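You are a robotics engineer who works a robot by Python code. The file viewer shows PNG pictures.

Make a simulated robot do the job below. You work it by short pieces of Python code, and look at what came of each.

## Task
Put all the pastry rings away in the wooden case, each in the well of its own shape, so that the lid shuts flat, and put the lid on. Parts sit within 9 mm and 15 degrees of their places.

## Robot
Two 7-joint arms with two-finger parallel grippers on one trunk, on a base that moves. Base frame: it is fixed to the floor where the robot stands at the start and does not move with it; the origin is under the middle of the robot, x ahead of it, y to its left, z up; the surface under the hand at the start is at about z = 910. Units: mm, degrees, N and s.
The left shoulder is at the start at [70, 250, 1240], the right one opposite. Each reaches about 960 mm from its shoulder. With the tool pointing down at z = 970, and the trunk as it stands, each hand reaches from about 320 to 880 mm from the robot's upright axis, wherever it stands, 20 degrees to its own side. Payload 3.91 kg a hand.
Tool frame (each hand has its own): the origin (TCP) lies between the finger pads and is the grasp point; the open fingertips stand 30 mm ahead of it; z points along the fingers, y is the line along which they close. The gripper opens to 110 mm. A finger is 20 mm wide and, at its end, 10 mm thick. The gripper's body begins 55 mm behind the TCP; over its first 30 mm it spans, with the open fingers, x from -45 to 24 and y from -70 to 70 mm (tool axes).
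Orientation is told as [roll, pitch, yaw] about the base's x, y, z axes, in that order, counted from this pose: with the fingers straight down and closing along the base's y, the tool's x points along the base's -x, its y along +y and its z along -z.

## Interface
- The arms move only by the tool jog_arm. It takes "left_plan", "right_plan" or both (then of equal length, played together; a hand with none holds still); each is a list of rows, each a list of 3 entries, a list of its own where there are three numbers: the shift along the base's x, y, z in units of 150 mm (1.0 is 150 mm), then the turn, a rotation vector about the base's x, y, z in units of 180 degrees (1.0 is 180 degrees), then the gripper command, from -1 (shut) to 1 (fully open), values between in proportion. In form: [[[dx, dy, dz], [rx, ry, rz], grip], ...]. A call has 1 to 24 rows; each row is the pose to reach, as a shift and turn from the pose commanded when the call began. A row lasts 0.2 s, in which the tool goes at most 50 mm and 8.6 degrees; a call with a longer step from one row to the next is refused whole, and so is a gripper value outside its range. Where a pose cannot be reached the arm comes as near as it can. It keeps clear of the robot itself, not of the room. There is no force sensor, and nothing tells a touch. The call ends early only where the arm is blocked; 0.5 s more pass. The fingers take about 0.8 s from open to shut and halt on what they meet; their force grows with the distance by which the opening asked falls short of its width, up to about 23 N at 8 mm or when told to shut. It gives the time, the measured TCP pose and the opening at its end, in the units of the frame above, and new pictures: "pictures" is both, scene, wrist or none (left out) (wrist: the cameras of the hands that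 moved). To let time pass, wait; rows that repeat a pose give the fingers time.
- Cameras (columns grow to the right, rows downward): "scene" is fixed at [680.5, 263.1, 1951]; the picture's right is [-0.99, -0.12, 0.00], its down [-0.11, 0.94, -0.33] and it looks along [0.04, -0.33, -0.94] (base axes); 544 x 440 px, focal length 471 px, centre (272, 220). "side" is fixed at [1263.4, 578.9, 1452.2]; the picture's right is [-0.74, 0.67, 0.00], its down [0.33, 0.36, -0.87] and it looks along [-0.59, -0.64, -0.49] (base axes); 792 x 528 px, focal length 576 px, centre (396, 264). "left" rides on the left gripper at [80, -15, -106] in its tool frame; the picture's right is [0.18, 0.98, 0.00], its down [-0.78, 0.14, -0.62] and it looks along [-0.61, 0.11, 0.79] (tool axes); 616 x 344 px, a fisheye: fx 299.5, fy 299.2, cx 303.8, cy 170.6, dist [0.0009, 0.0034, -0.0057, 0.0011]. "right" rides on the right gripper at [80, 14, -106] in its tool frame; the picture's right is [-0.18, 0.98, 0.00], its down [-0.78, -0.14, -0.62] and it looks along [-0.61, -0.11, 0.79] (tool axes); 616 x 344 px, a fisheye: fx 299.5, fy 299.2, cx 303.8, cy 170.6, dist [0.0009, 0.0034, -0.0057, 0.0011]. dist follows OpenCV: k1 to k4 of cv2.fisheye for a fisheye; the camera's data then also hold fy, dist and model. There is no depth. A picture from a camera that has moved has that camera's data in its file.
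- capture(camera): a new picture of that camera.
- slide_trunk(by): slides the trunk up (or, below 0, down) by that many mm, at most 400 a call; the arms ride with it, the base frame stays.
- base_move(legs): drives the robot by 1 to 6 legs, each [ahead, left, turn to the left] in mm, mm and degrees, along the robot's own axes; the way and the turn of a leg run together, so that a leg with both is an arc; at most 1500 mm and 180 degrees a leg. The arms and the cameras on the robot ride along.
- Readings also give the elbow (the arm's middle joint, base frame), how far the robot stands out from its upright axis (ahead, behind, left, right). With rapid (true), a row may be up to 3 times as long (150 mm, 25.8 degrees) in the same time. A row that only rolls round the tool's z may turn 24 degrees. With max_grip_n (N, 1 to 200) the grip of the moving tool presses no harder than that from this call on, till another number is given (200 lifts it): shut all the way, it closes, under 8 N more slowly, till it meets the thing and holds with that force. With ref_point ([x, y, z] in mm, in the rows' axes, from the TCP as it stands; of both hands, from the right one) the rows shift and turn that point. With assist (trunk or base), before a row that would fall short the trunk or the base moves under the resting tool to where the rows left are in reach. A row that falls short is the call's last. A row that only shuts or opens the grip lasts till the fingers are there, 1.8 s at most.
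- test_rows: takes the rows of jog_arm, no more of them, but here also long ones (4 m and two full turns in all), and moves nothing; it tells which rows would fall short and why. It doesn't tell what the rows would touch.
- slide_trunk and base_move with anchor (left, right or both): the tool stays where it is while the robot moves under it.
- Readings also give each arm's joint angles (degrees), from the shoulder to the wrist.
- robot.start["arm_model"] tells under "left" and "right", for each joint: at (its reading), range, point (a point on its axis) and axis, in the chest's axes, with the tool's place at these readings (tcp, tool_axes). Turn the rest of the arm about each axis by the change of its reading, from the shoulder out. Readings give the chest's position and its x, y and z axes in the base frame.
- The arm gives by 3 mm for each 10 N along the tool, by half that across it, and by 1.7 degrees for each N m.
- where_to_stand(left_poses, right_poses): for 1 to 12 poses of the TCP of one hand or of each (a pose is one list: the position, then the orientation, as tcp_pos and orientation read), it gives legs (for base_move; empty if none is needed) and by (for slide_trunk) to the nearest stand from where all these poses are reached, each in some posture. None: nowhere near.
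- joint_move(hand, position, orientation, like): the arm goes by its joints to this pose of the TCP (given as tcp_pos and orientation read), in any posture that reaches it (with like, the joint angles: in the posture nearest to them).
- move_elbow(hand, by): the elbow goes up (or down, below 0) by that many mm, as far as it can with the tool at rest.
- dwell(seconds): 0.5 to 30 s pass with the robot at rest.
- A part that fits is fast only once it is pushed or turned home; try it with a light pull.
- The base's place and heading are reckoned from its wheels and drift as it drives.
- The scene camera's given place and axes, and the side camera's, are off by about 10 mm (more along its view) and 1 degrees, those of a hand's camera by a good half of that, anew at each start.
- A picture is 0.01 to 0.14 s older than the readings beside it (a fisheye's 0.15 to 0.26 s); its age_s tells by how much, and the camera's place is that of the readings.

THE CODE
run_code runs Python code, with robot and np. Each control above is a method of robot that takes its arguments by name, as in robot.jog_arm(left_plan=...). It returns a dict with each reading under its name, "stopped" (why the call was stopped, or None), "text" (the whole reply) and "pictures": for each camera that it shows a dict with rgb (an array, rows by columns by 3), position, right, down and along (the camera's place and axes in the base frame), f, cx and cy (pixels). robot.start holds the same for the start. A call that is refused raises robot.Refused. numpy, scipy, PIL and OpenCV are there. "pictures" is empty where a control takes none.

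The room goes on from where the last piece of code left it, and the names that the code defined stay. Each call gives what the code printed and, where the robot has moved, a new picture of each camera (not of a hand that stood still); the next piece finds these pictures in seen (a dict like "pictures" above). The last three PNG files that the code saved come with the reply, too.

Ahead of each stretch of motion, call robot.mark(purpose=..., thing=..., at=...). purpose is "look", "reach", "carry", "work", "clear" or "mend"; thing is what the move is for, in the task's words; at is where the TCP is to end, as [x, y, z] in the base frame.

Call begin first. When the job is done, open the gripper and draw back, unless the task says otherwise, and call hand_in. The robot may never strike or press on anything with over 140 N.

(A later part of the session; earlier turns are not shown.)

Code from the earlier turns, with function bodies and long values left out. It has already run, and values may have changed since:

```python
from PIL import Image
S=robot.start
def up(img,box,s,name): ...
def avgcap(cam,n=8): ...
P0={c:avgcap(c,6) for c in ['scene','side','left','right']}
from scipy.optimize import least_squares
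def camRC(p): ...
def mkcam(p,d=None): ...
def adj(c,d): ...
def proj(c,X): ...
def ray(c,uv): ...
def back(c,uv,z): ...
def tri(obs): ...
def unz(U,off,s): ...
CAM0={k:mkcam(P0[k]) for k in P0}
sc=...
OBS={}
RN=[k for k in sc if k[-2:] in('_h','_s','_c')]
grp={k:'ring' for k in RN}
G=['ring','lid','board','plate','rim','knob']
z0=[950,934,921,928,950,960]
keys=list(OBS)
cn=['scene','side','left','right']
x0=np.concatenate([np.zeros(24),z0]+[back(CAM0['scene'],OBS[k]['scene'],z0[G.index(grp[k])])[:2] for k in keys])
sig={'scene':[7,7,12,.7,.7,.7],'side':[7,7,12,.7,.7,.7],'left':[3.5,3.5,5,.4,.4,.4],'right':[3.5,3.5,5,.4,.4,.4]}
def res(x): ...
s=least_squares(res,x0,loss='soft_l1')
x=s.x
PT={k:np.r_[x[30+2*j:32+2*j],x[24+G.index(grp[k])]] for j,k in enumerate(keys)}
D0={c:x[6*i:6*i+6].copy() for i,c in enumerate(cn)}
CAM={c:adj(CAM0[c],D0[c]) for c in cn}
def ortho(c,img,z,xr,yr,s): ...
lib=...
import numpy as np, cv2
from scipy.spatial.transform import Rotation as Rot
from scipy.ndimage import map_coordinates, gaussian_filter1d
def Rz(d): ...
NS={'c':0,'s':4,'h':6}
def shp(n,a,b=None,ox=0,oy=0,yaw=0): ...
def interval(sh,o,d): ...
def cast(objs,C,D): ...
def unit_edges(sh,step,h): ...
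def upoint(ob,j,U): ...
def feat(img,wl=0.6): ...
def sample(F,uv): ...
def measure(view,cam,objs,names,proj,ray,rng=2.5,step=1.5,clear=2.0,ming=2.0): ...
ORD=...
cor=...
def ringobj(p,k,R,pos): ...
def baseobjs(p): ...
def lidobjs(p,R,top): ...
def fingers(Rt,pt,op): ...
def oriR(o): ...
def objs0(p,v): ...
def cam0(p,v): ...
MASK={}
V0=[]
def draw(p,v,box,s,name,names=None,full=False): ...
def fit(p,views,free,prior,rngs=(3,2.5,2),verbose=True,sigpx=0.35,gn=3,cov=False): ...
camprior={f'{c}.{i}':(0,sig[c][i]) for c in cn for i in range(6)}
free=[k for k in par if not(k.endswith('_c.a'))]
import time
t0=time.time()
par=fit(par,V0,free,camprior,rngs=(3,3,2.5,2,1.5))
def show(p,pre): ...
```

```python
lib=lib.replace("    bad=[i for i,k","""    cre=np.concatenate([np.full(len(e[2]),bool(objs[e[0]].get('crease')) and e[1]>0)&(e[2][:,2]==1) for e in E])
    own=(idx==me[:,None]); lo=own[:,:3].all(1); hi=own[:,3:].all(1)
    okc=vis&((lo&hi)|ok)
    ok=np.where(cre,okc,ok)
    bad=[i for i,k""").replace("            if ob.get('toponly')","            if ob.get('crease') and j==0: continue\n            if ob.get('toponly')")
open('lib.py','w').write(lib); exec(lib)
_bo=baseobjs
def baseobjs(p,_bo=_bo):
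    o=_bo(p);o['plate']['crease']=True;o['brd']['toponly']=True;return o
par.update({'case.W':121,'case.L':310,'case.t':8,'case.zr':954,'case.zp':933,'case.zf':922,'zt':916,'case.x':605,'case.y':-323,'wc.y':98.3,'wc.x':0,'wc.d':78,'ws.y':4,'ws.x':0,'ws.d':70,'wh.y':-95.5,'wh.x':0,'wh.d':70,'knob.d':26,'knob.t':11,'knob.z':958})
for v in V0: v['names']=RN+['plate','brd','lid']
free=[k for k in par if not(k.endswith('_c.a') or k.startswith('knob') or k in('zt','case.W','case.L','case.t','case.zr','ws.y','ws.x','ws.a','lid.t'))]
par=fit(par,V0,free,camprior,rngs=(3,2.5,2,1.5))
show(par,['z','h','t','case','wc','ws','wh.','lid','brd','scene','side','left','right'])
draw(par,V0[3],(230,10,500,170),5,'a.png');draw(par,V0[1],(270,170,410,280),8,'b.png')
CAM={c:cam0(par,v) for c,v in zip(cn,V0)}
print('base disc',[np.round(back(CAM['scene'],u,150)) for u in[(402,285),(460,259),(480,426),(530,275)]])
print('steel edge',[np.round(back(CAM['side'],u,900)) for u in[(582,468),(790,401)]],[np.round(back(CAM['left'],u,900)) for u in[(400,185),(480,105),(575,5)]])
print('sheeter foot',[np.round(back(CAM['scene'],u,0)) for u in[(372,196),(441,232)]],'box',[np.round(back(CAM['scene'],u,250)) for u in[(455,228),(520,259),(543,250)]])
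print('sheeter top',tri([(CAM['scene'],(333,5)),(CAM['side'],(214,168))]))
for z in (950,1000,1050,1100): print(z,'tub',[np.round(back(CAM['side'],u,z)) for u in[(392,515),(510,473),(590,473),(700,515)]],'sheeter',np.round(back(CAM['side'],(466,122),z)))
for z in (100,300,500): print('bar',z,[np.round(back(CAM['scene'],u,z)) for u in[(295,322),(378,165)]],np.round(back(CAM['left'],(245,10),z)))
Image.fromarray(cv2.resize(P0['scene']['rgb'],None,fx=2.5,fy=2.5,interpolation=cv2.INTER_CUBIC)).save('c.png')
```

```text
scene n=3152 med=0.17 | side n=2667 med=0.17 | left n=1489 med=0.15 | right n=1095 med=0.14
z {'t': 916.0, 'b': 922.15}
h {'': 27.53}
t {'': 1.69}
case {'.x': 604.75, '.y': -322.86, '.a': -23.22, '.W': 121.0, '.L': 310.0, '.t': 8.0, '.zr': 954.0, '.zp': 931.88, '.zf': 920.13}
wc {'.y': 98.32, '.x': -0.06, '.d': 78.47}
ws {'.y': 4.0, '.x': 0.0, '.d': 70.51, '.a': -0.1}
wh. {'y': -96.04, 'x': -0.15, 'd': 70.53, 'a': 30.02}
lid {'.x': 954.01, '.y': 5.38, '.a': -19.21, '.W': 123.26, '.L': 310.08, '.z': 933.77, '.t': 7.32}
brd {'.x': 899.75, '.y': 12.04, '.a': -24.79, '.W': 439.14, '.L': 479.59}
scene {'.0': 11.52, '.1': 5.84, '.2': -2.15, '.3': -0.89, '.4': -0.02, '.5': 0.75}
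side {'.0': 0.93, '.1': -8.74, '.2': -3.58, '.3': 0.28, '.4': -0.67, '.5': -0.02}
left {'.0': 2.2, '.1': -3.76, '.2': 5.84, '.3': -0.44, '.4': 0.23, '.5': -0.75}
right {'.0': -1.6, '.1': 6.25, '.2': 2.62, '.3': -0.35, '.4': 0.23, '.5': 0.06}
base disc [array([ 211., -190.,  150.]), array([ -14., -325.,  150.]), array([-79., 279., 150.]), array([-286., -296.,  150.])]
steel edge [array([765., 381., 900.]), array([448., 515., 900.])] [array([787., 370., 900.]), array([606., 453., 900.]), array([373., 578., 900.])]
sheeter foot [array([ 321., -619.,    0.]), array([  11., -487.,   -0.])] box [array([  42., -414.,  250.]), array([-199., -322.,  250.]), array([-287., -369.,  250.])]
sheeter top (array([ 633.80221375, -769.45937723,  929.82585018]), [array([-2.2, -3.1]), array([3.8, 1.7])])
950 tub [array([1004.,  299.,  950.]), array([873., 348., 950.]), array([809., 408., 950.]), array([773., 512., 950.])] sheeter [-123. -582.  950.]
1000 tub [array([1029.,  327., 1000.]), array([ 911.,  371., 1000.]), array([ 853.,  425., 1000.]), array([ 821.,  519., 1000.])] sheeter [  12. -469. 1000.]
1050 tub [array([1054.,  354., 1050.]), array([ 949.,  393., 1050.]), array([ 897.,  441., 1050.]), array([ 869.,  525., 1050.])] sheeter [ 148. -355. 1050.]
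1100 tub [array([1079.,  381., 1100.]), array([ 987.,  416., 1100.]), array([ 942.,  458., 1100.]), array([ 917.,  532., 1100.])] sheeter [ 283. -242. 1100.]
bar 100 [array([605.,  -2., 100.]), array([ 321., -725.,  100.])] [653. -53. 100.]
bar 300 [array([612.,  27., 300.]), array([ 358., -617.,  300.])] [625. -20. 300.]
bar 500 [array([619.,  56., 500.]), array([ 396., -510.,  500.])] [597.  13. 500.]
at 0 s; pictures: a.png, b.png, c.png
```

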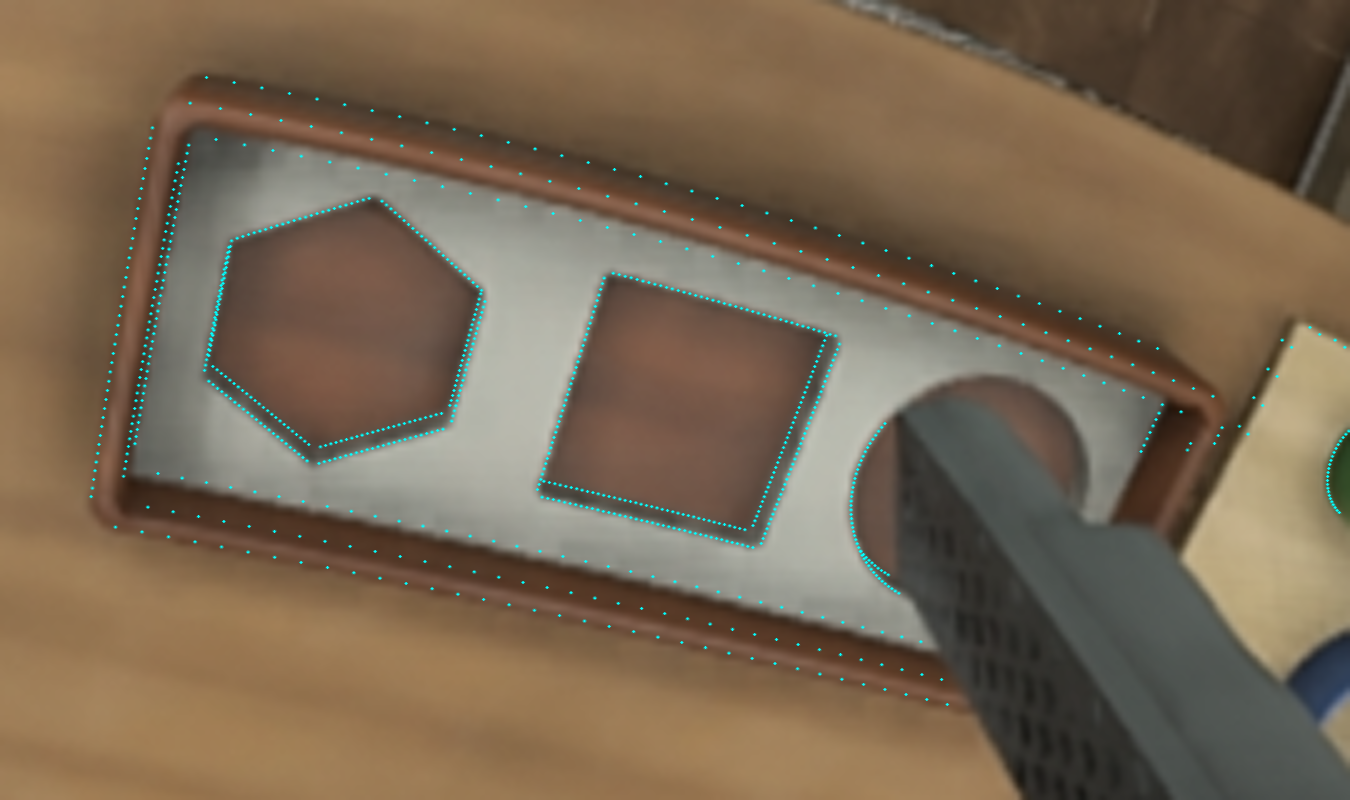

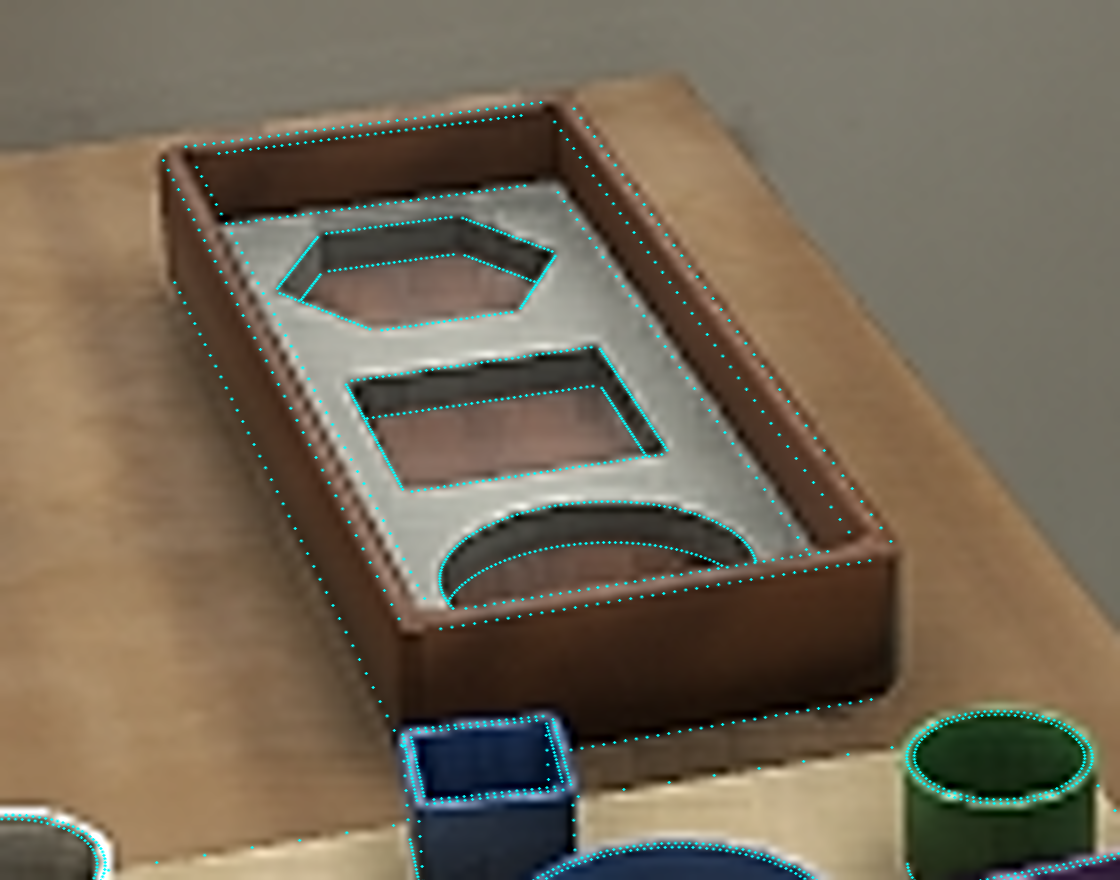

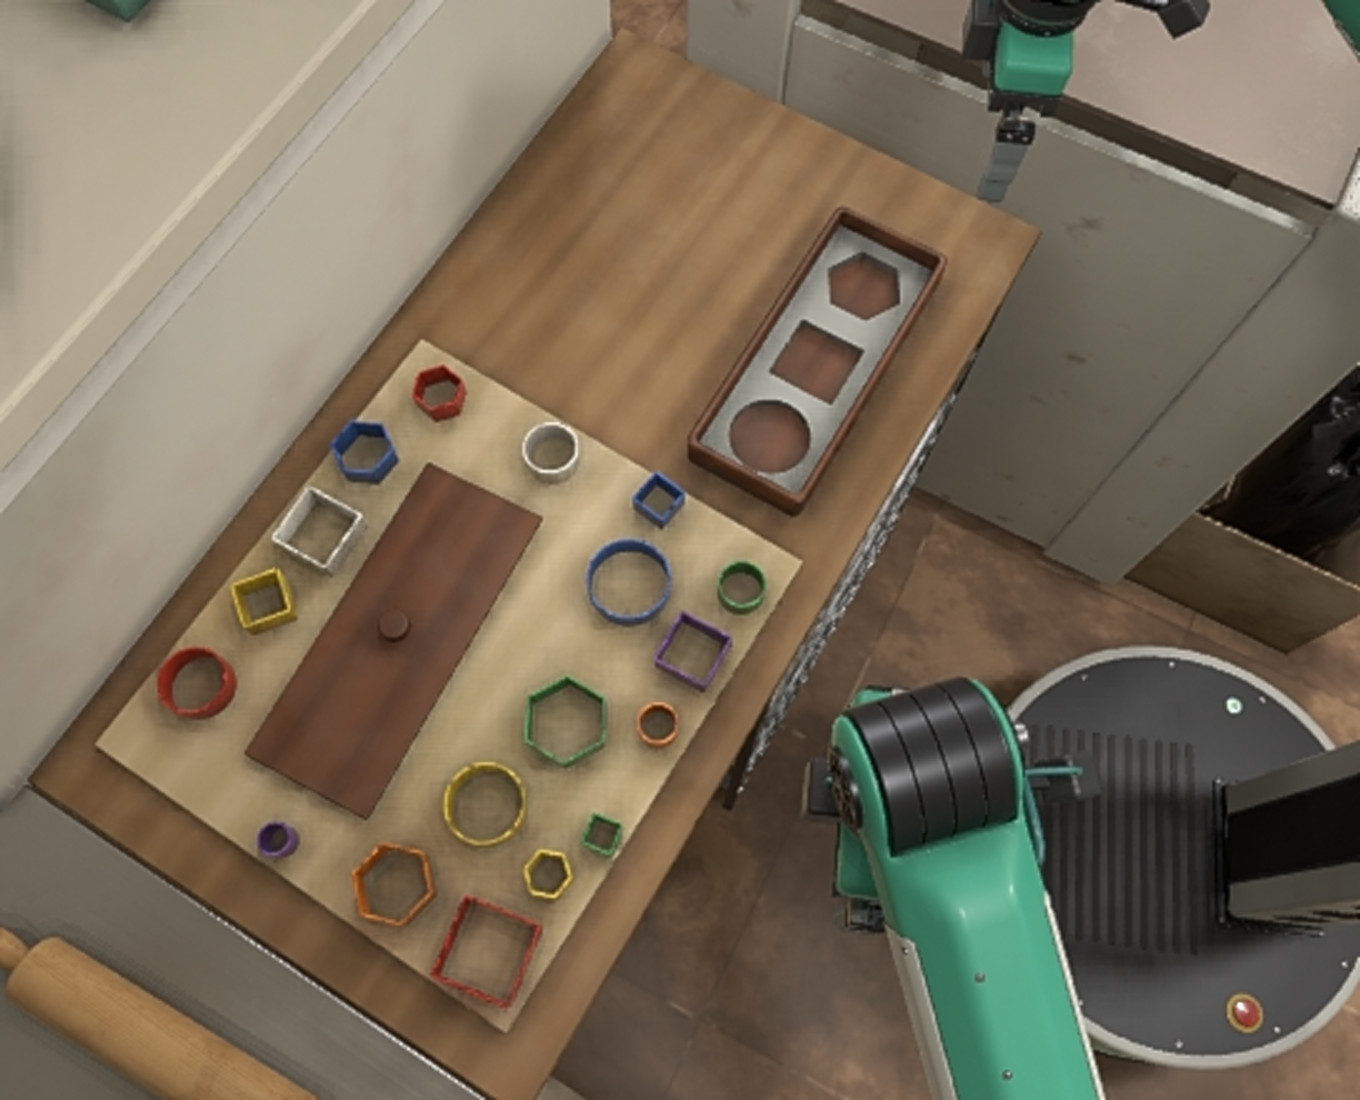

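```python
AM=S['arm_model']['left']
def fk(q,am=AM):
    R=np.eye(3);t=np.zeros(3);pts=[]
    for i in range(7):
        a=np.array(am['axis'][i]);a/=np.linalg.norm(a);p=np.array(am['point'][i]);pts.append(R@p+t)
        Ri=Rot.from_rotvec(a*np.radians(q[i]-am['at'][i])).as_matrix()
        t=R@(p-Ri@p)+t;R=R@Ri
    return R@np.array(am['tool_axes']).T,R@np.array(am['tcp'])+t,pts
def ik(pos,yaw,base,q0,zc=1240,ez=30):
    Rb=Rz(base[2]);pc=Rb.T@(np.array(pos)-[base[0],base[1],zc]);Rt=Rb.T@oriR([0,0,yaw])
    def f(q):
        R,p,pts=fk(q);return np.r_[p-pc,Rot.from_matrix(R@Rt.T).as_rotvec()*300,(pts[3][2]-ez)*.02]
    rg=np.array(AM['range']);s=least_squares(f,np.clip(q0,rg[:,0]+1,rg[:,1]-1),bounds=(rg[:,0],rg[:,1]))
    return s.x,np.linalg.norm(s.fun[:6]),Rb@fk(s.x)[2][3]+[base[0],base[1],zc]
def well(p,s): return (Rz(p['case.a'])@[p[f'w{s}.x'],p[f'w{s}.y'],0])[:2]+[p['case.x'],p['case.y']]
for base in [(235,20,-33)]:
    print(base)
    for k in sum(ORD.values(),[])+['lid','c','s','h']:
        xy=well(par,k) if len(k)==1 else [par[k+'.x'],par[k+'.y']]
        q,e,el=ik([*xy,968],-23,base,AM['at']);print(k,np.round(q),round(e,1),np.round(el))
print(robot.where_to_stand(left_poses=[[par[k+'.x'],par[k+'.y'],968,0,0,-23] for k in['red_c','red_h','blue_h','purple_c','red_s','green_s','green_c']]+[[*well(par,'h'),968,0,0,-23]])['text'])
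def outline(p,k,n=240):
    N=NS[k[-1]];t=np.linspace(0,2*np.pi,n,endpoint=False);r=p[k+'.d']/2/(np.cos((t+np.pi/N)%(2*np.pi/N)-np.pi/N) if N else 1)
    t=t+np.radians(p[k+'.a']);return np.c_[p[k+'.x']+r*np.cos(t),p[k+'.y']+r*np.sin(t)]
def room(p,k,yaw,others,mar=6):
    P=np.vstack([outline(p,o) for o in others if o!=k]+[np.array([[0,0]])]);L=(P-[p[k+'.x'],p[k+'.y']])@Rz(yaw)[:2,:2]
    c=p[k+'.d']/2+mar+5.5;dx=np.maximum(abs(L[:,0])-10,0);dy=np.maximum(abs(abs(L[:,1])-c)-5.5,0);return np.hypot(dx,dy).min()
SEQ=ORD['c']+ORD['s']+ORD['h'];left=list(SEQ)
for k in SEQ:
    n=NS[k[-1]];ys=np.arange(-83,40,15) if n==0 else [y for y in par[k+'.a']-90+np.arange(-6,7)*360/n if -100<y<60]
    print(k,[(int(round(y)),int(room(par,k,y,left))) for y in ys]);left.remove(k)
```

```text
(235, 20, -33)
purple_c [ 106.   71. -124.   85.  -83.   72. -159.] 0.0 [ 749.  431. 1270.]
orange_c [ 104.   68. -122.  136. -101.   73. -101.] 0.0 [ 764.  409. 1270.]
green_c [  97.   41. -113.  130.  -98.   73.  -81.] 0.0 [ 824.  234. 1270.]
white_c [  96.   32. -111.   90.  -85.   72. -113.] 0.0 [ 825.  169. 1270.]
red_c [  98.   45. -124.   53.  -67.   71. -168.] 0.0 [ 820.  264. 1270.]
yellow_c [ 117.   79. -134.  118.  -94.   73. -132.] 0.0 [ 713.  473. 1270.]
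blue_c [  97.   48. -113.  119.  -94.   73. -100.] 0.0 [ 816.  281. 1270.]
green_s [ 130.   87. -147.  135. -101.   77. -122.] 0.0 [ 672.  511. 1247.]
blue_s [  96.   35. -110.  110.  -91.   72.  -96.] 0.0 [ 826.  191. 1270.]
yellow_s [  97.   42. -120.   60.  -72.   71. -156.] 0.0 [ 823.  239. 1270.]
purple_s [  99.   54. -116.  133.  -99.   73.  -91.] 0.0 [ 805.  323. 1270.]
white_s [  97.   36. -118.   62.  -73.   71. -148.] 0.0 [ 826.  198. 1270.]
red_s [  55.   99.  -73.  122.  -95.   73. -146.] 0.0 [ 615.  547. 1270.]
yellow_h [  12.   95.  -30.  129.  -98.   73. -132.] 0.0 [ 653.  524. 1270.]
red_h [  96.   19. -118.   58.  -71.   71. -136.] 0.0 [ 810.   85. 1270.]
blue_h [  96.   26. -120.   56.  -69.   71. -145.] 0.0 [ 820.  127. 1270.]
orange_h [ 131.   83. -147.  107.  -90.   73. -149.] 0.0 [ 688.  497. 1265.]
green_h [ 104.   69. -121.  124.  -96.   73. -115.] 0.0 [ 757.  419. 1270.]
lid [  99.   54. -115.   91.  -85.   72. -135.] 0.0 [ 804.  325. 1270.]
c [  95.   19. -109.  108.  -90.   72.  -82.] 0.0 [ 809.   80. 1270.]
s [  95.    5. -108.   95.  -86.   72.  -82.] 0.0 [ 771.   -7. 1270.]
h [  95.   -9. -109.   77.  -80.   72.  -86.] 0.0 [ 709.  -88. 1270.]
legs: [[225.0, 75.0, 0.0], [0.0, 0.0, -60.0]]
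by: 0.0
purple_c [(-83, 42), (-68, 44), (-53, 50), (-38, 57), (-23, 63), (-8, 63), (7, 58), (22, 50), (37, 45)]
orange_c [(-83, 12), (-68, 11), (-53, 12), (-38, 13), (-23, 14), (-8, 13), (7, 13), (22, 17), (37, 20)]
green_c [(-83, 21), (-68, 14), (-53, 10), (-38, 9), (-23, 10), (-8, 9), (7, 10), (22, 14), (37, 23)]
white_c [(-83, 53), (-68, 59), (-53, 67), (-38, 77), (-23, 86), (-8, 78), (7, 70), (22, 60), (37, 53)]
red_c [(-83, 37), (-68, 26), (-53, 16), (-38, 14), (-23, 14), (-8, 17), (7, 26), (22, 37), (37, 48)]
yellow_c [(-83, 27), (-68, 18), (-53, 12), (-38, 10), (-23, 11), (-8, 11), (7, 21), (22, 14), (37, 11)]
blue_c [(-83, 19), (-68, 31), (-53, 25), (-38, 12), (-23, 11), (-8, 10), (7, 15), (22, 12), (37, 5)]
green_s [(-14, 7)]
blue_s [(-30, 86), (60, 83)]
yellow_s [(-60, 15), (30, 19)]
purple_s [(-22, 49)]
white_s [(-22, 10)]
red_s [(-13, 6)]
yellow_h [(-64, 60), (-4, 55), (56, 66)]
red_h [(-92, 37), (-32, 23), (28, 48)]
blue_h [(-59, 274), (1, 252)]
orange_h [(-66, 114), (-6, 113), (54, 150)]
green_h [(-84, 743), (-24, 761), (36, 760)]
at 0 s; pictures: scene, side
```

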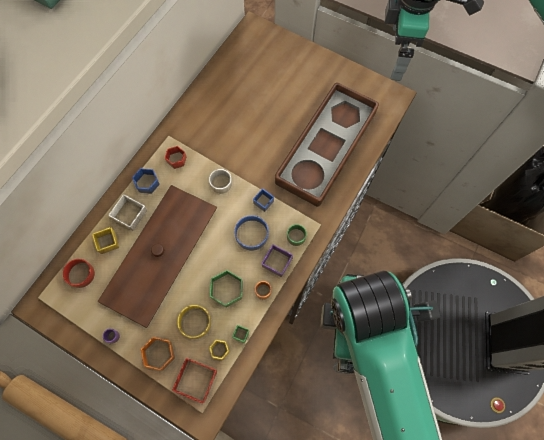

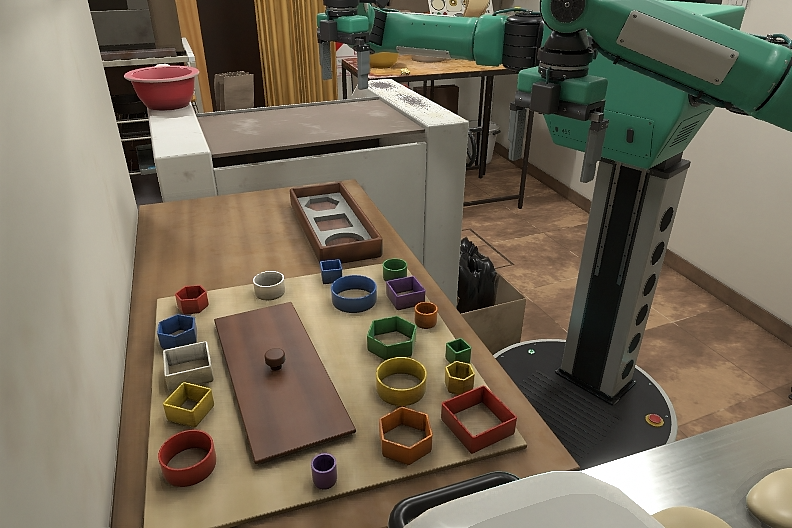

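```python
def boxdraw(im,cam,Rt,pt,b,off,s,col):
    (x0,x1),(y0,y1),(z0,z1)=b
    P=np.array([[x,y,z] for x in(x0,x1) for y in(y0,y1) for z in(z0,z1)],float)@Rt.T+pt
    U=(proj(cam,P)-off+.5)*s-.5
    for i in range(8):
        for j in range(i):
            if bin(i^j).count('1')==1: cv2.line(im,tuple(U[i].astype(int)),tuple(U[j].astype(int)),col,1,cv2.LINE_AA)
for nm,c,h,box,s in[('a.png','side','left',(480,0,650,200),6),('b.png','scene','right',(360,0,500,100),8),('c.png','scene','left',(300,250,460,410),6)]:
    im=cv2.resize(P0[c]['rgb'][box[1]:box[3],box[0]:box[2]],None,fx=s,fy=s,interpolation=cv2.INTER_CUBIC).copy()
    im=(255*(im/255.)**.7).astype(np.uint8)
    Rt,pt=oriR(S[h+'_orientation']),np.array(S[h+'_tcp_pos'])
    boxdraw(im,CAM[c],Rt,pt,((-45,24),(-70,70),(-85,-55)),box[:2],s,(255,255,0))
    for sg in(-1,1): boxdraw(im,CAM[c],Rt,pt,((-10,10),(55*sg,65*sg),(-55,30)),box[:2],s,(255,0,0))
    Image.fromarray(im).save(nm)
for u in[(245,14),(13,314),(130,163)]: X=back(CAM['scene'],u,914);print(np.round(X),X[:2]@[.92,-.392])
for u in[(139,206),(124,370),(109,525)]: X=back(CAM['side'],u,914);print(np.round(X),X[:2]@[.92,-.392])
print({k:round(np.dot([par[k+'.x'],par[k+'.y']],[.92,-.392])) for k in['red_c','yellow_s','white_s','blue_h','red_h']})
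```

```text
[ 867. -710.  914.] 1076.2477002392727
[1244.  179.  914.] 1074.5649911055962
[1077. -213.  914.] 1074.8304820000665
[ 863. -716.  914.] 1075.0295712351647
[1108. -158.  914.] 1081.441845122278
[1215.   84.  914.] 1085.0612776096925
{'red_c': 999, 'yellow_s': 994, 'white_s': 992, 'blue_h': 1004, 'red_h': 979}
at 0 s; pictures: a.png, b.png, c.png
```

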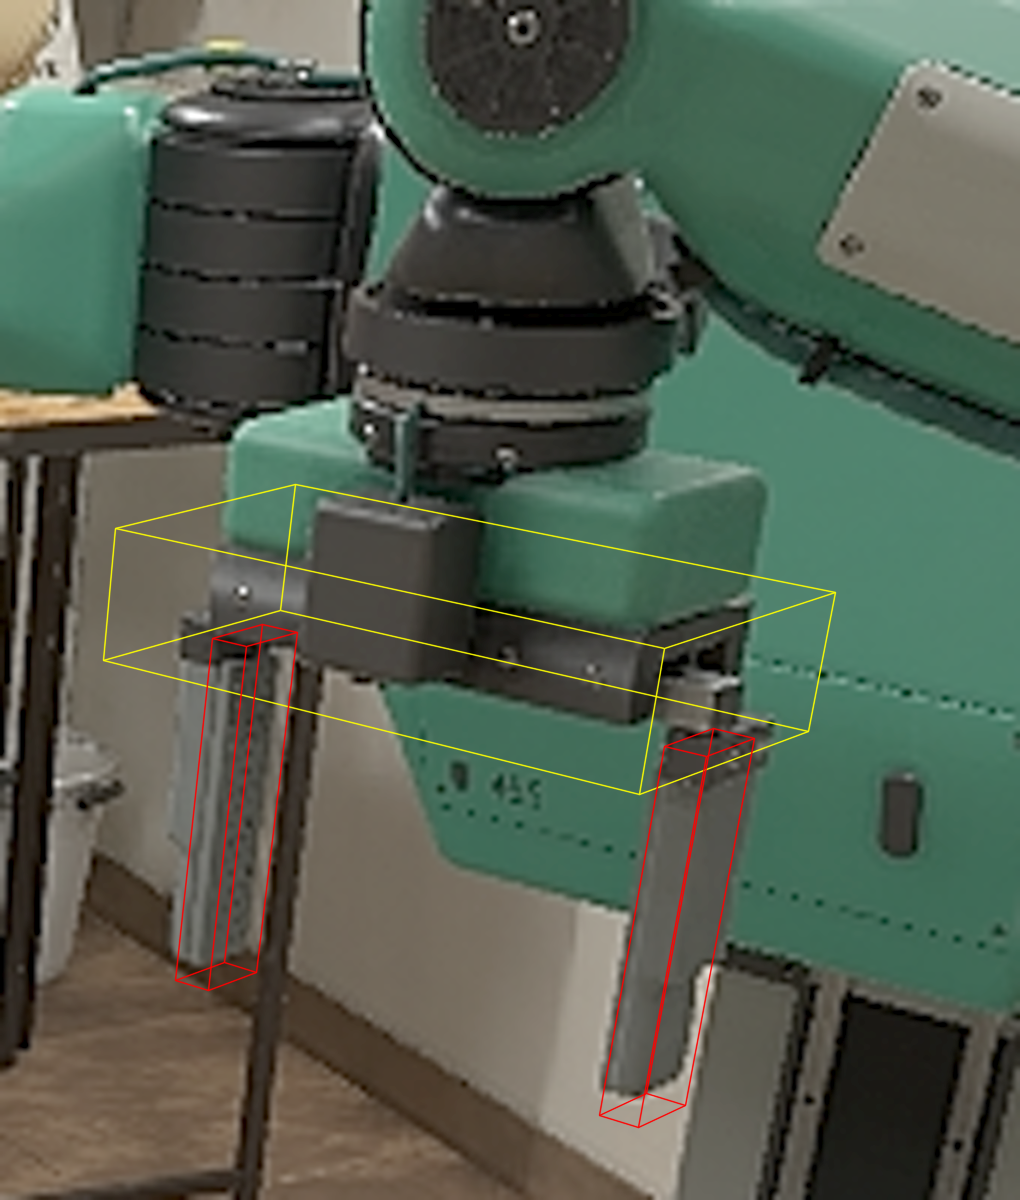

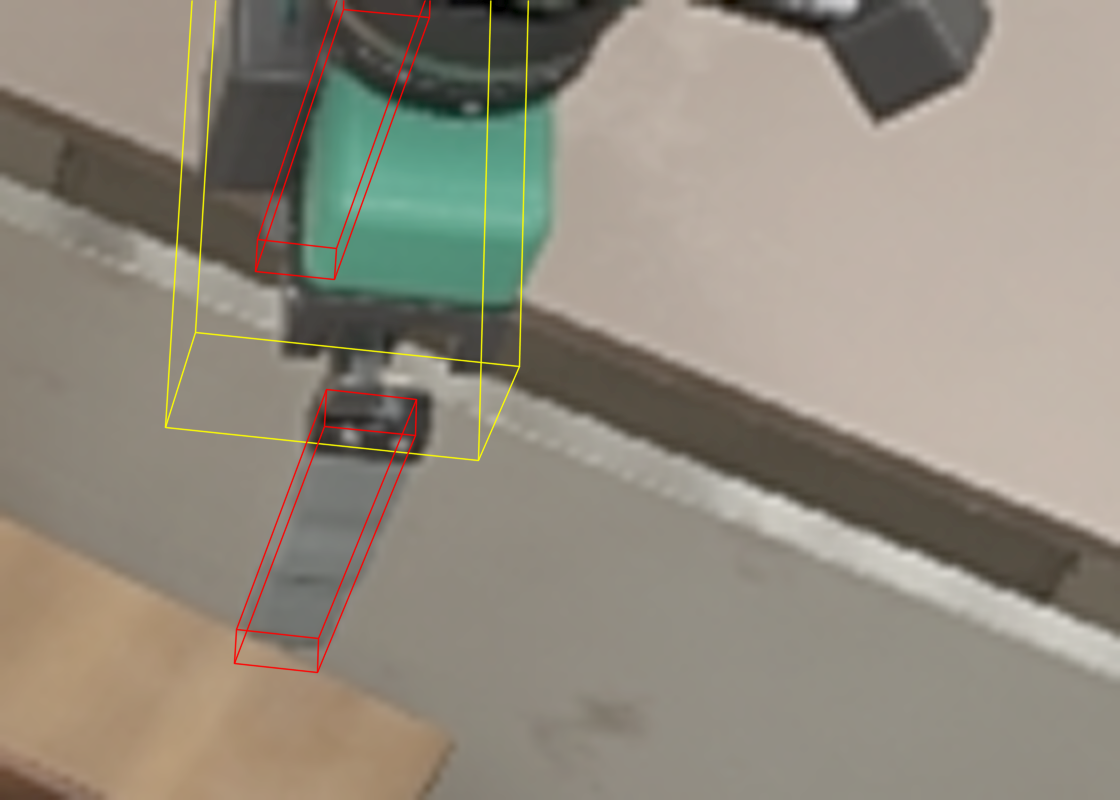

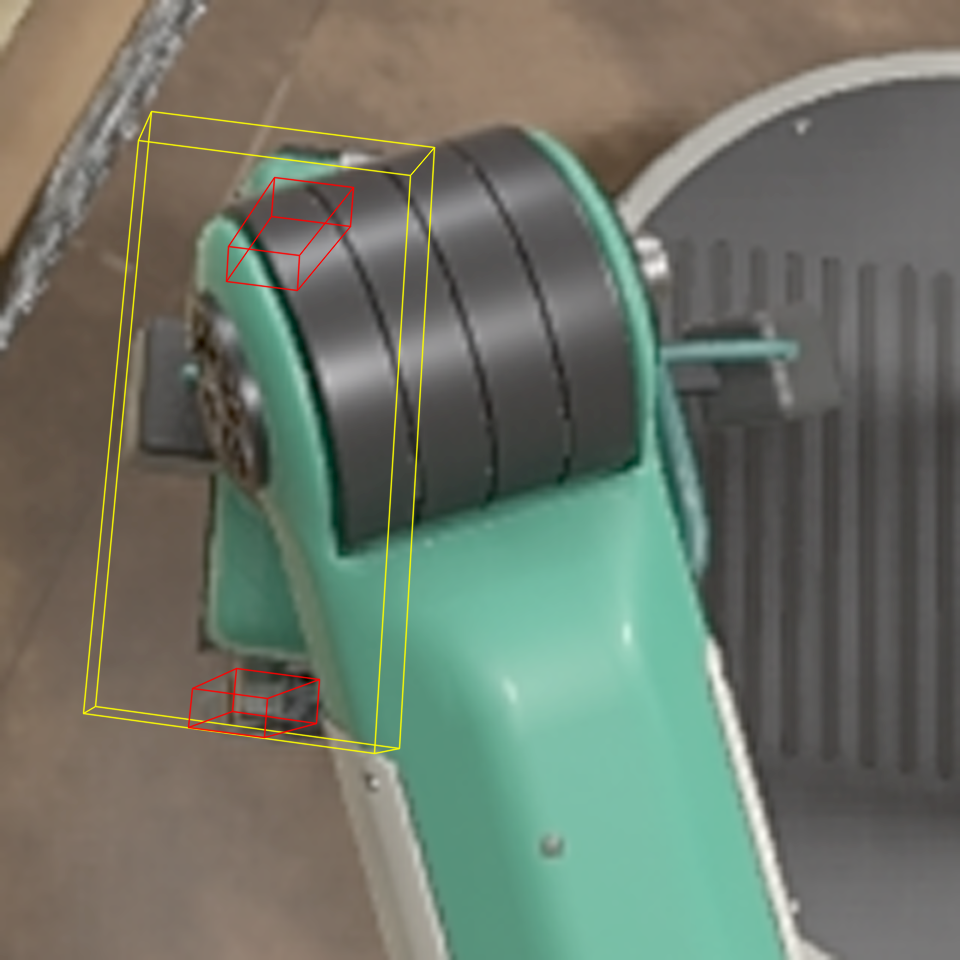

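```python
th=-25;tgt=np.array([270.,62,0]);v=Rz(-th/2)@(tgt-[1.7,3.2,0])/(np.sin(np.radians(th/2))/np.radians(th/2));print(v)
robot.mark(purpose='reach',thing='pastry rings',at=[850,-35,1195])
r=robot.base_move(legs=[[float(v[0]),float(v[1]),th]]);print(r['text']);LAST=r
```

```text
[251.20155038 116.3981153    0.        ]
time_s: 2.5
left_tcp_pos: [850.1, -42.6, 1195.6]
left_orientation: [0.0, 0.2, -25.3]
left_opening: 109.9
left_joint angles: [94.3, 36.2, -73.5, 101.0, -82.7, 107.9, -113.5]
left_elbow: [834.9, 313.9, 1274.2]
right_tcp_pos: [563.0, -510.1, 1216.3]
right_orientation: [0.2, 0.3, -25.1]
right_opening: 109.9
right_joint angles: [89.5, 66.1, -62.8, 108.7, -81.0, 115.2, -135.5]
right_elbow: [236.8, -598.4, 1247.8]
trunk travel left (down, up): [-675.0, 265.0]
robot x, y, heading: [271.6, 56.3, -25.2]
stands out: [619.0, 290.0, 548.0, 690.0]
chest position: [275.1, 54.3, 1239.9]
chest axes: [[0.905, -0.4255, -0.0045], [0.4255, 0.905, 0.0007], [0.0038, -0.0026, 1.0]]
at 2 s; pictures: scene, right, left, side
```

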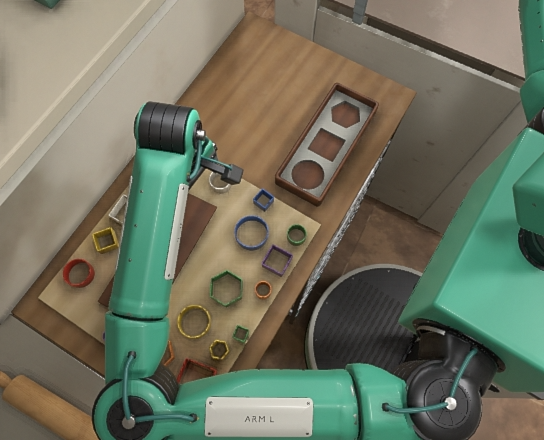

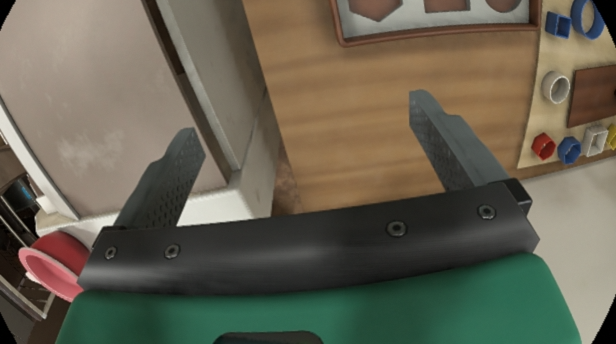

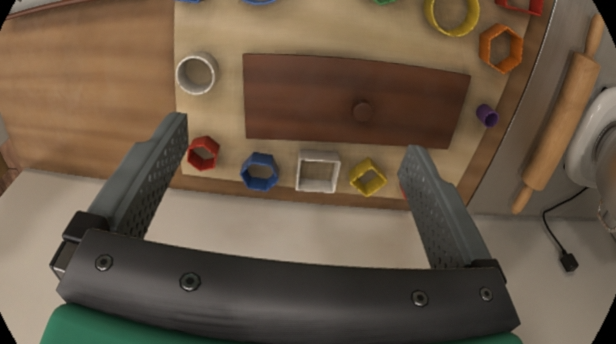

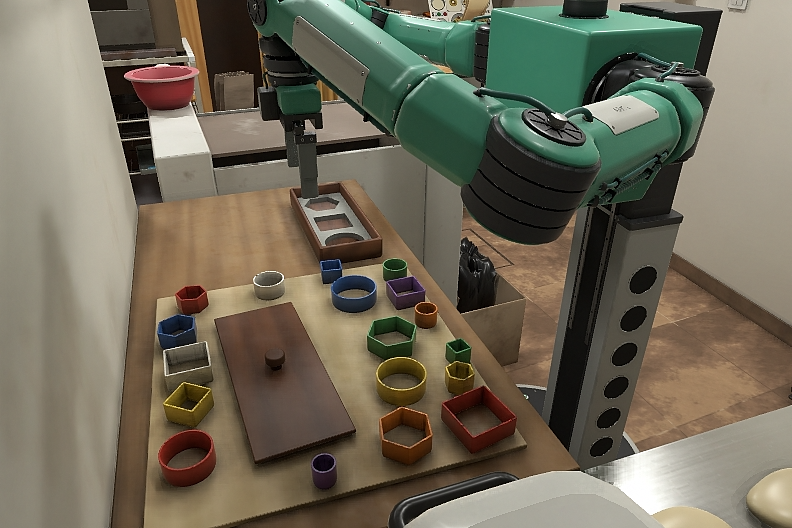

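```python
P1={c:avgcap(c,6) for c in ['left','right']}
for R_,P_ in[(S,S['pictures']),(S,P0),(LAST,seen),(LAST,P1)]:
    for h in('left','right'):
        Rt=oriR(R_[h+'_orientation']);Rc,C=camRC(P_[h]);print(h,np.round(Rt.T@(C-R_[h+'_tcp_pos']),2),np.round(Rot.from_matrix(Rc@Rt).as_euler('xyz',degrees=True),2),C)
r=robot.capture(camera='left');print(r.keys(),r['text'])
print([np.round(back(adj(mkcam(P1['left']),D0['left']),u,905)) for u in[(565,165),(600,90),(600,225),(590,55),(530,185)]])
```

```text
left noise 5.1388764 
right noise 3.120453 
left [  80.2  -15.7 -106.1] [  7.86  37.19 -77.1 ] [ 485.6  141.2 1301.1]
right [  77.87   14.7  -105.83] [  -7.89   37.39 -102.9 ] [ 425.6 -374.3 1321.8]
left [  80.2  -15.7 -106.1] [  7.86  37.19 -77.1 ] [ 485.6  141.2 1301.1]
right [  77.87   14.7  -105.83] [  -7.89   37.39 -102.9 ] [ 425.6 -374.3 1321.8]
left [  79.46  -16.15 -106.22] [  8.21  37.19 -76.81] [ 771.7  -23.4 1302.1]
right [  78.75   14.31 -104.64] [  -7.96   37.33 -102.97] [ 498.1 -464.3 1321.4]
left [  79.46  -16.15 -106.22] [  8.21  37.19 -76.81] [ 771.7  -23.4 1302.1]
right [  78.75   14.31 -104.64] [  -7.96   37.33 -102.97] [ 498.1 -464.3 1321.4]
dict_keys(['stopped', 'text', 'taken', 'pictures']) taken
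[array([1211.,  471.,  905.]), array([1030.,  533.,  905.]), array([1572.,  816.,  905.]), array([950., 476., 905.]), array([1240.,  368.,  905.])]
at 2 s; pictures: none, as the robot has not moved
```

```python
MOUNT={h:[camRC(P0[h])[0]@oriR([0,0,0]),np.array([80,s*14.5,-106.])] for h,s in(('left',-1),('right',1))}
def toolof(pic,h='left'):
    Rc,C=camRC(pic);Rt=Rc.T@MOUNT[h][0];return Rt,C-Rt@MOUNT[h][1]
def eul(Rt): return Rot.from_matrix(Rt@np.diag([-1.,1,-1])).as_euler('xyz',degrees=True)
for h in('left','right'): Rt,pt=toolof(P1[h],h);print(np.round(pt,2),np.round(eul(Rt),2),LAST[h+'_tcp_pos'],LAST[h+'_orientation'])
def movecam(c,R,t,about):
    c=dict(c);c['C']=R@(c['C']-about)+about+t;c['R']=c['R']@R.T;return c
def cam0(p,v):
    c=adj(v['cam'],[p[f"{v['c']}.{i}"] for i in range(6)])
    return movecam(c,Rz(p['od.a']),np.array([p['od.x'],p['od.y'],0]),np.array([270.,56,0]))
for v in V0: v['camf']=cam0
PRI=dict(camprior);PRI.update({'od.x':(0,6),'od.y':(0,6),'od.a':(0,.6)});par.update({'od.x':0,'od.y':0,'od.a':0})
def vnoise(p,v):
    i=v['id'];return Rot.from_rotvec(np.radians([p[f'{i}.n{j}'] for j in(3,4,5)])).as_matrix(),np.array([p[f'{i}.n{j}'] for j in(0,1,2)])
def camv(p,v):
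    c=adj(v['cam'],[p[f"{v['c']}.{i}"] for i in range(6)]);R,t=vnoise(p,v);return movecam(c,R,t,v['tool'][1])
def toolv(p,v):
    R,t=vnoise(p,v);return R@v['tool'][0],v['tool'][1]+t
STATE={k:k for k in RN};STATE['lid']='lid'   # name of the parameter set that tells where each thing is
def heldpose(p,s,Rt,pt):
    Rl=Rot.from_euler('xyz',[p[s+'.rx'],p[s+'.ry'],0],degrees=True).as_matrix()@Rz(p[s+'.a']);F=Rt@np.diag([-1.,1,-1])
    return F@Rl,pt+F@[p[s+'.x'],p[s+'.y'],p[s+'.z']]
def objsv(p,v):
    o=baseobjs(p);Rt,pt=toolv(p,v)
    for k,s in v['state'].items():
        if k=='lid':
            o.update(lidobjs(p,*heldpose(p,s,Rt,pt)) if '@h' in s else lidobjs(p,Rz(p[s+'.a']),np.array([p[s+'.x'],p[s+'.y'],p[s+'.z']])))
        elif '@h' in s:
            R,c=heldpose(p,s,Rt,pt);o[k]=ringobj(p,k,R,c-R[:,2]*p['h']/2)
        else: o[k]=ringobj(p,k,Rz(p[s+'.a']),np.array([p[s+'.x'],p[s+'.y'],p['case.zf'] if '@' in s else p['zb']]))
    o.update(fingers(Rt,pt,v['op']));return o
VV=[]
def addview(pic,op,h='left',sp=.3,sr=.06):
    i=f'v{len(VV)}';Rt,pt=toolof(pic,h)
    v=dict(id=i,c=h,cam=mkcam(pic),img=pic['rgb'],F=feat(pic['flt']),objs=objsv,camf=camv,mask=MASK[h],tool=(Rt,pt),op=op,state=dict(STATE),names=RN+['plate','brd','lid'],ow={'brd':.3,'lid':.3},step=1.5)
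    for j in range(6): par[f'{i}.n{j}']=0.;PRI[f'{i}.n{j}']=(0,sp if j<3 else sr)
    VV.append(v);return v
v0=addview(P1['left'],110);v1=addview(P1['right'],110,'right')
draw(par,v0,(150,0,560,230),3.4,'a.png')
p2=fit(par,[v0,v1],['od.x']+[f'v0.n{j}' for j in range(6)]+[f'v1.n{j}' for j in range(6)],{f'v{i}.n{j}':(0,8 if j<3 else .5) for i in(0,1) for j in range(6)},rngs=(6,5,4,3,2));show(p2,['v0','v1'])
draw(p2,v0,(150,0,560,230),3.4,'b.png')
```

```text
[ 850.17  -43.75 1195.91] [  0.18   0.17 -25.08] [850.1, -42.6, 1195.6] [0.0, 0.2, -25.3]
[ 564.23 -511.03 1215.15] [  0.17   0.15 -25.17] [563.0, -510.1, 1216.3] [0.2, 0.3, -25.1]
v0 n=1434 med=0.29 | v1 n=949 med=0.28
v0 {'.n0': -0.06, '.n1': -4.45, '.n2': 0.39, '.n3': 0.08, '.n4': -0.18, '.n5': -0.32}
v1 {'.n0': -2.7, '.n1': 0.09, '.n2': 3.36, '.n3': -0.38, '.n4': 0.01, '.n5': -0.49}
at 2 s; pictures: a.png, b.png
```

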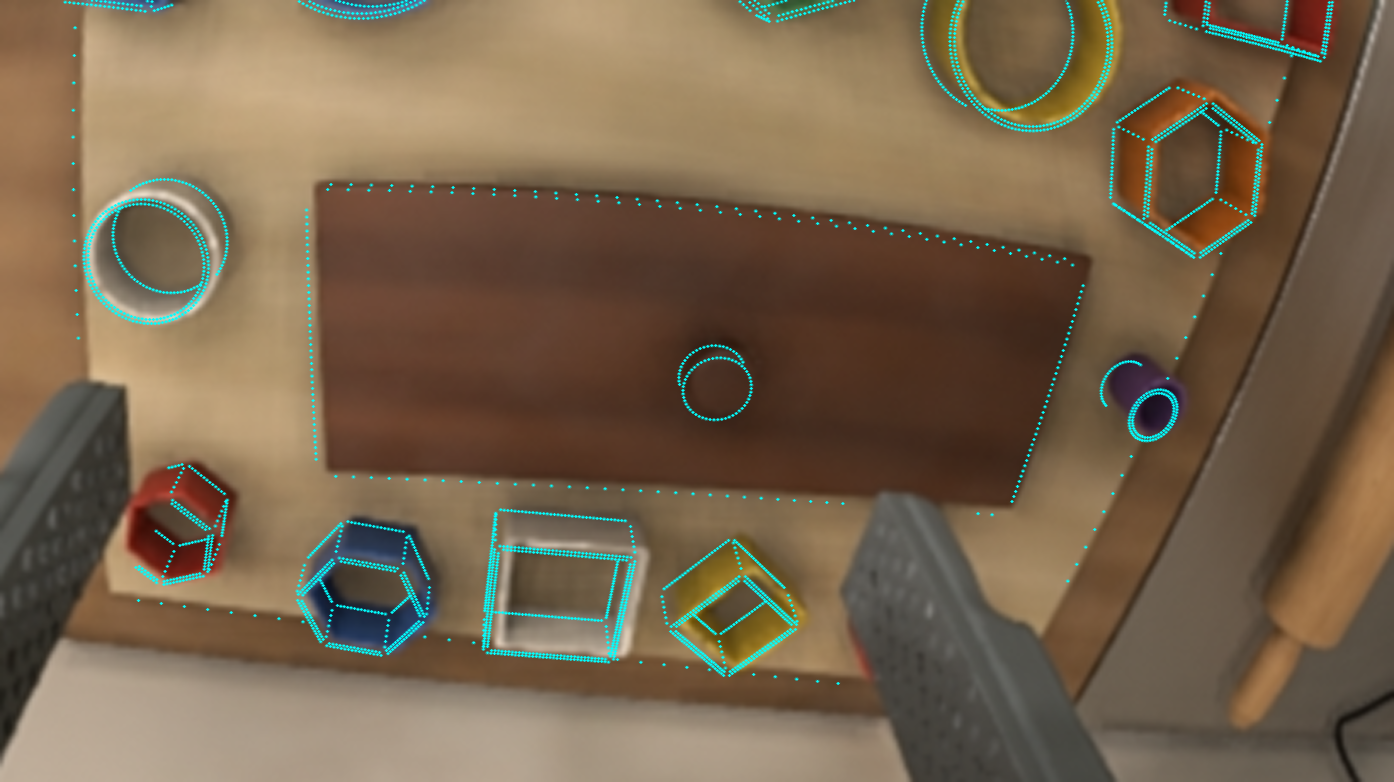

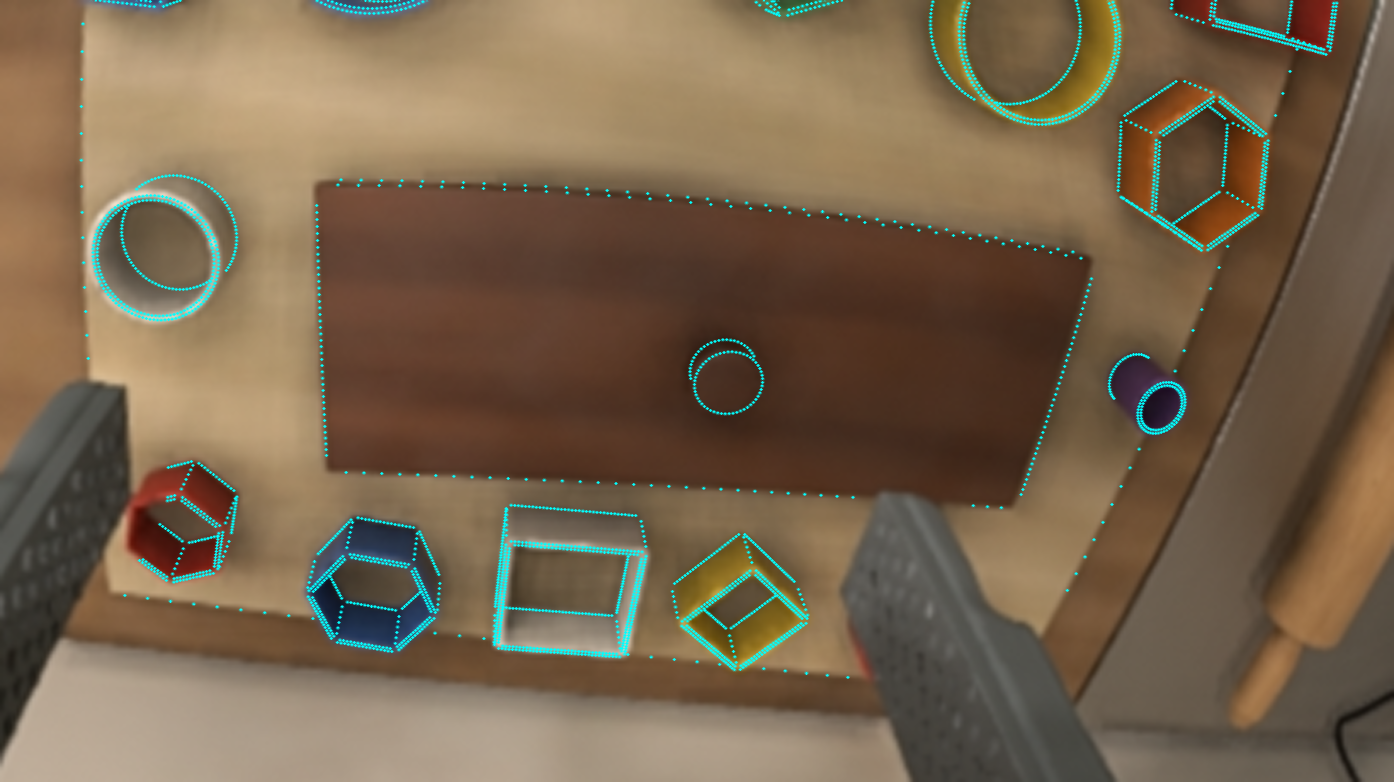

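```python
par=p2
FIXED=lambda k:(k.endswith('_c.a') or k.startswith('knob') or k in('zt','case.W','case.L','case.t','case.zr','ws.y','ws.x','ws.a','lid.t'))
def follow(pn,po):
    pn['zt']+=pn['case.zf']-po['case.zf'];pn['case.zr']+=pn['case.zp']-po['case.zp'];pn['knob.z']+=pn['lid.z']-po['lid.z'];return pn
for v in V0[:2]: v['w']=.5
par=follow(fit(par,V0+VV,[k for k in par if not FIXED(k)],PRI,rngs=(2.5,2,1.5,1.5)),par)
show(par,['z','h','t','case','lid','od','scene','side','left','right','v0','v1']);print({k:round(fit.sd[k],2) for k in['zb','left.0','left.1','left.2','case.x','case.y','purple_c.x']})
def drawtips(p,v,name,box=(130,90,480,200),s=4.2):
    cam=camv(p,v);Rt,pt=toolv(p,v);im=cv2.resize(v['img'][box[1]:box[3],box[0]:box[2]],None,fx=s,fy=s,interpolation=cv2.INTER_CUBIC).copy();im=(255*(im/255.)**.7).astype(np.uint8)
    for sg in(-1,1): boxdraw(im,cam,Rt,pt,((-10,10),(v['op']/2*sg,(v['op']/2+10)*sg),(5,30)),box[:2],s,(255,0,0))
    Image.fromarray(im).save(name)
drawtips(par,v0,'a.png',(130,100,220,190),11);drawtips(par,v0,'b.png',(385,130,475,220),11)
```

```text
scene n=3185 med=0.18 | side n=2653 med=0.20 | left n=1492 med=0.15 | right n=1095 med=0.14 | v0 n=1439 med=0.19 | v1 n=902 med=0.18
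z {'t': 915.91, 'b': 922.15}
h {'': 27.66}
t {'': 1.83}
case {'.x': 605.53, '.y': -320.31, '.a': -22.79, '.W': 121.0, '.L': 310.0, '.t': 8.0, '.zr': 953.8, '.zp': 931.68, '.zf': 920.04}
lid {'.x': 952.52, '.y': 9.69, '.a': -18.83, '.W': 123.11, '.L': 310.04, '.z': 933.32, '.t': 7.32}
od {'.x': -1.12, '.y': 0.39, '.a': 0.33}
scene {'.0': 9.17, '.1': 6.06, '.2': -1.78, '.3': -0.88, '.4': -0.16, '.5': 0.78}
side {'.0': 1.88, '.1': -7.91, '.2': -2.53, '.3': 0.24, '.4': -0.64, '.5': -0.02}
left {'.0': 1.79, '.1': -3.87, '.2': 5.42, '.3': -0.46, '.4': 0.14, '.5': -0.76}
right {'.0': -1.22, '.1': 6.0, '.2': 1.78, '.3': -0.35, '.4': 0.27, '.5': 0.06}
v0 {'.n0': -0.12, '.n1': -0.06, '.n2': 0.12, '.n3': -0.01, '.n4': -0.06, '.n5': -0.01}
v1 {'.n0': 0.13, '.n1': 0.06, '.n2': 0.1, '.n3': 0.01, '.n4': -0.03, '.n5': -0.02}
{'zb': np.float64(3.3), 'left.0': np.float64(2.2), 'left.1': np.float64(2.17), 'left.2': np.float64(2.7), 'case.x': np.float64(2.36), 'case.y': np.float64(2.24), 'purple_c.x': np.float64(2.8)}
at 2 s; pictures: a.png, b.png
```

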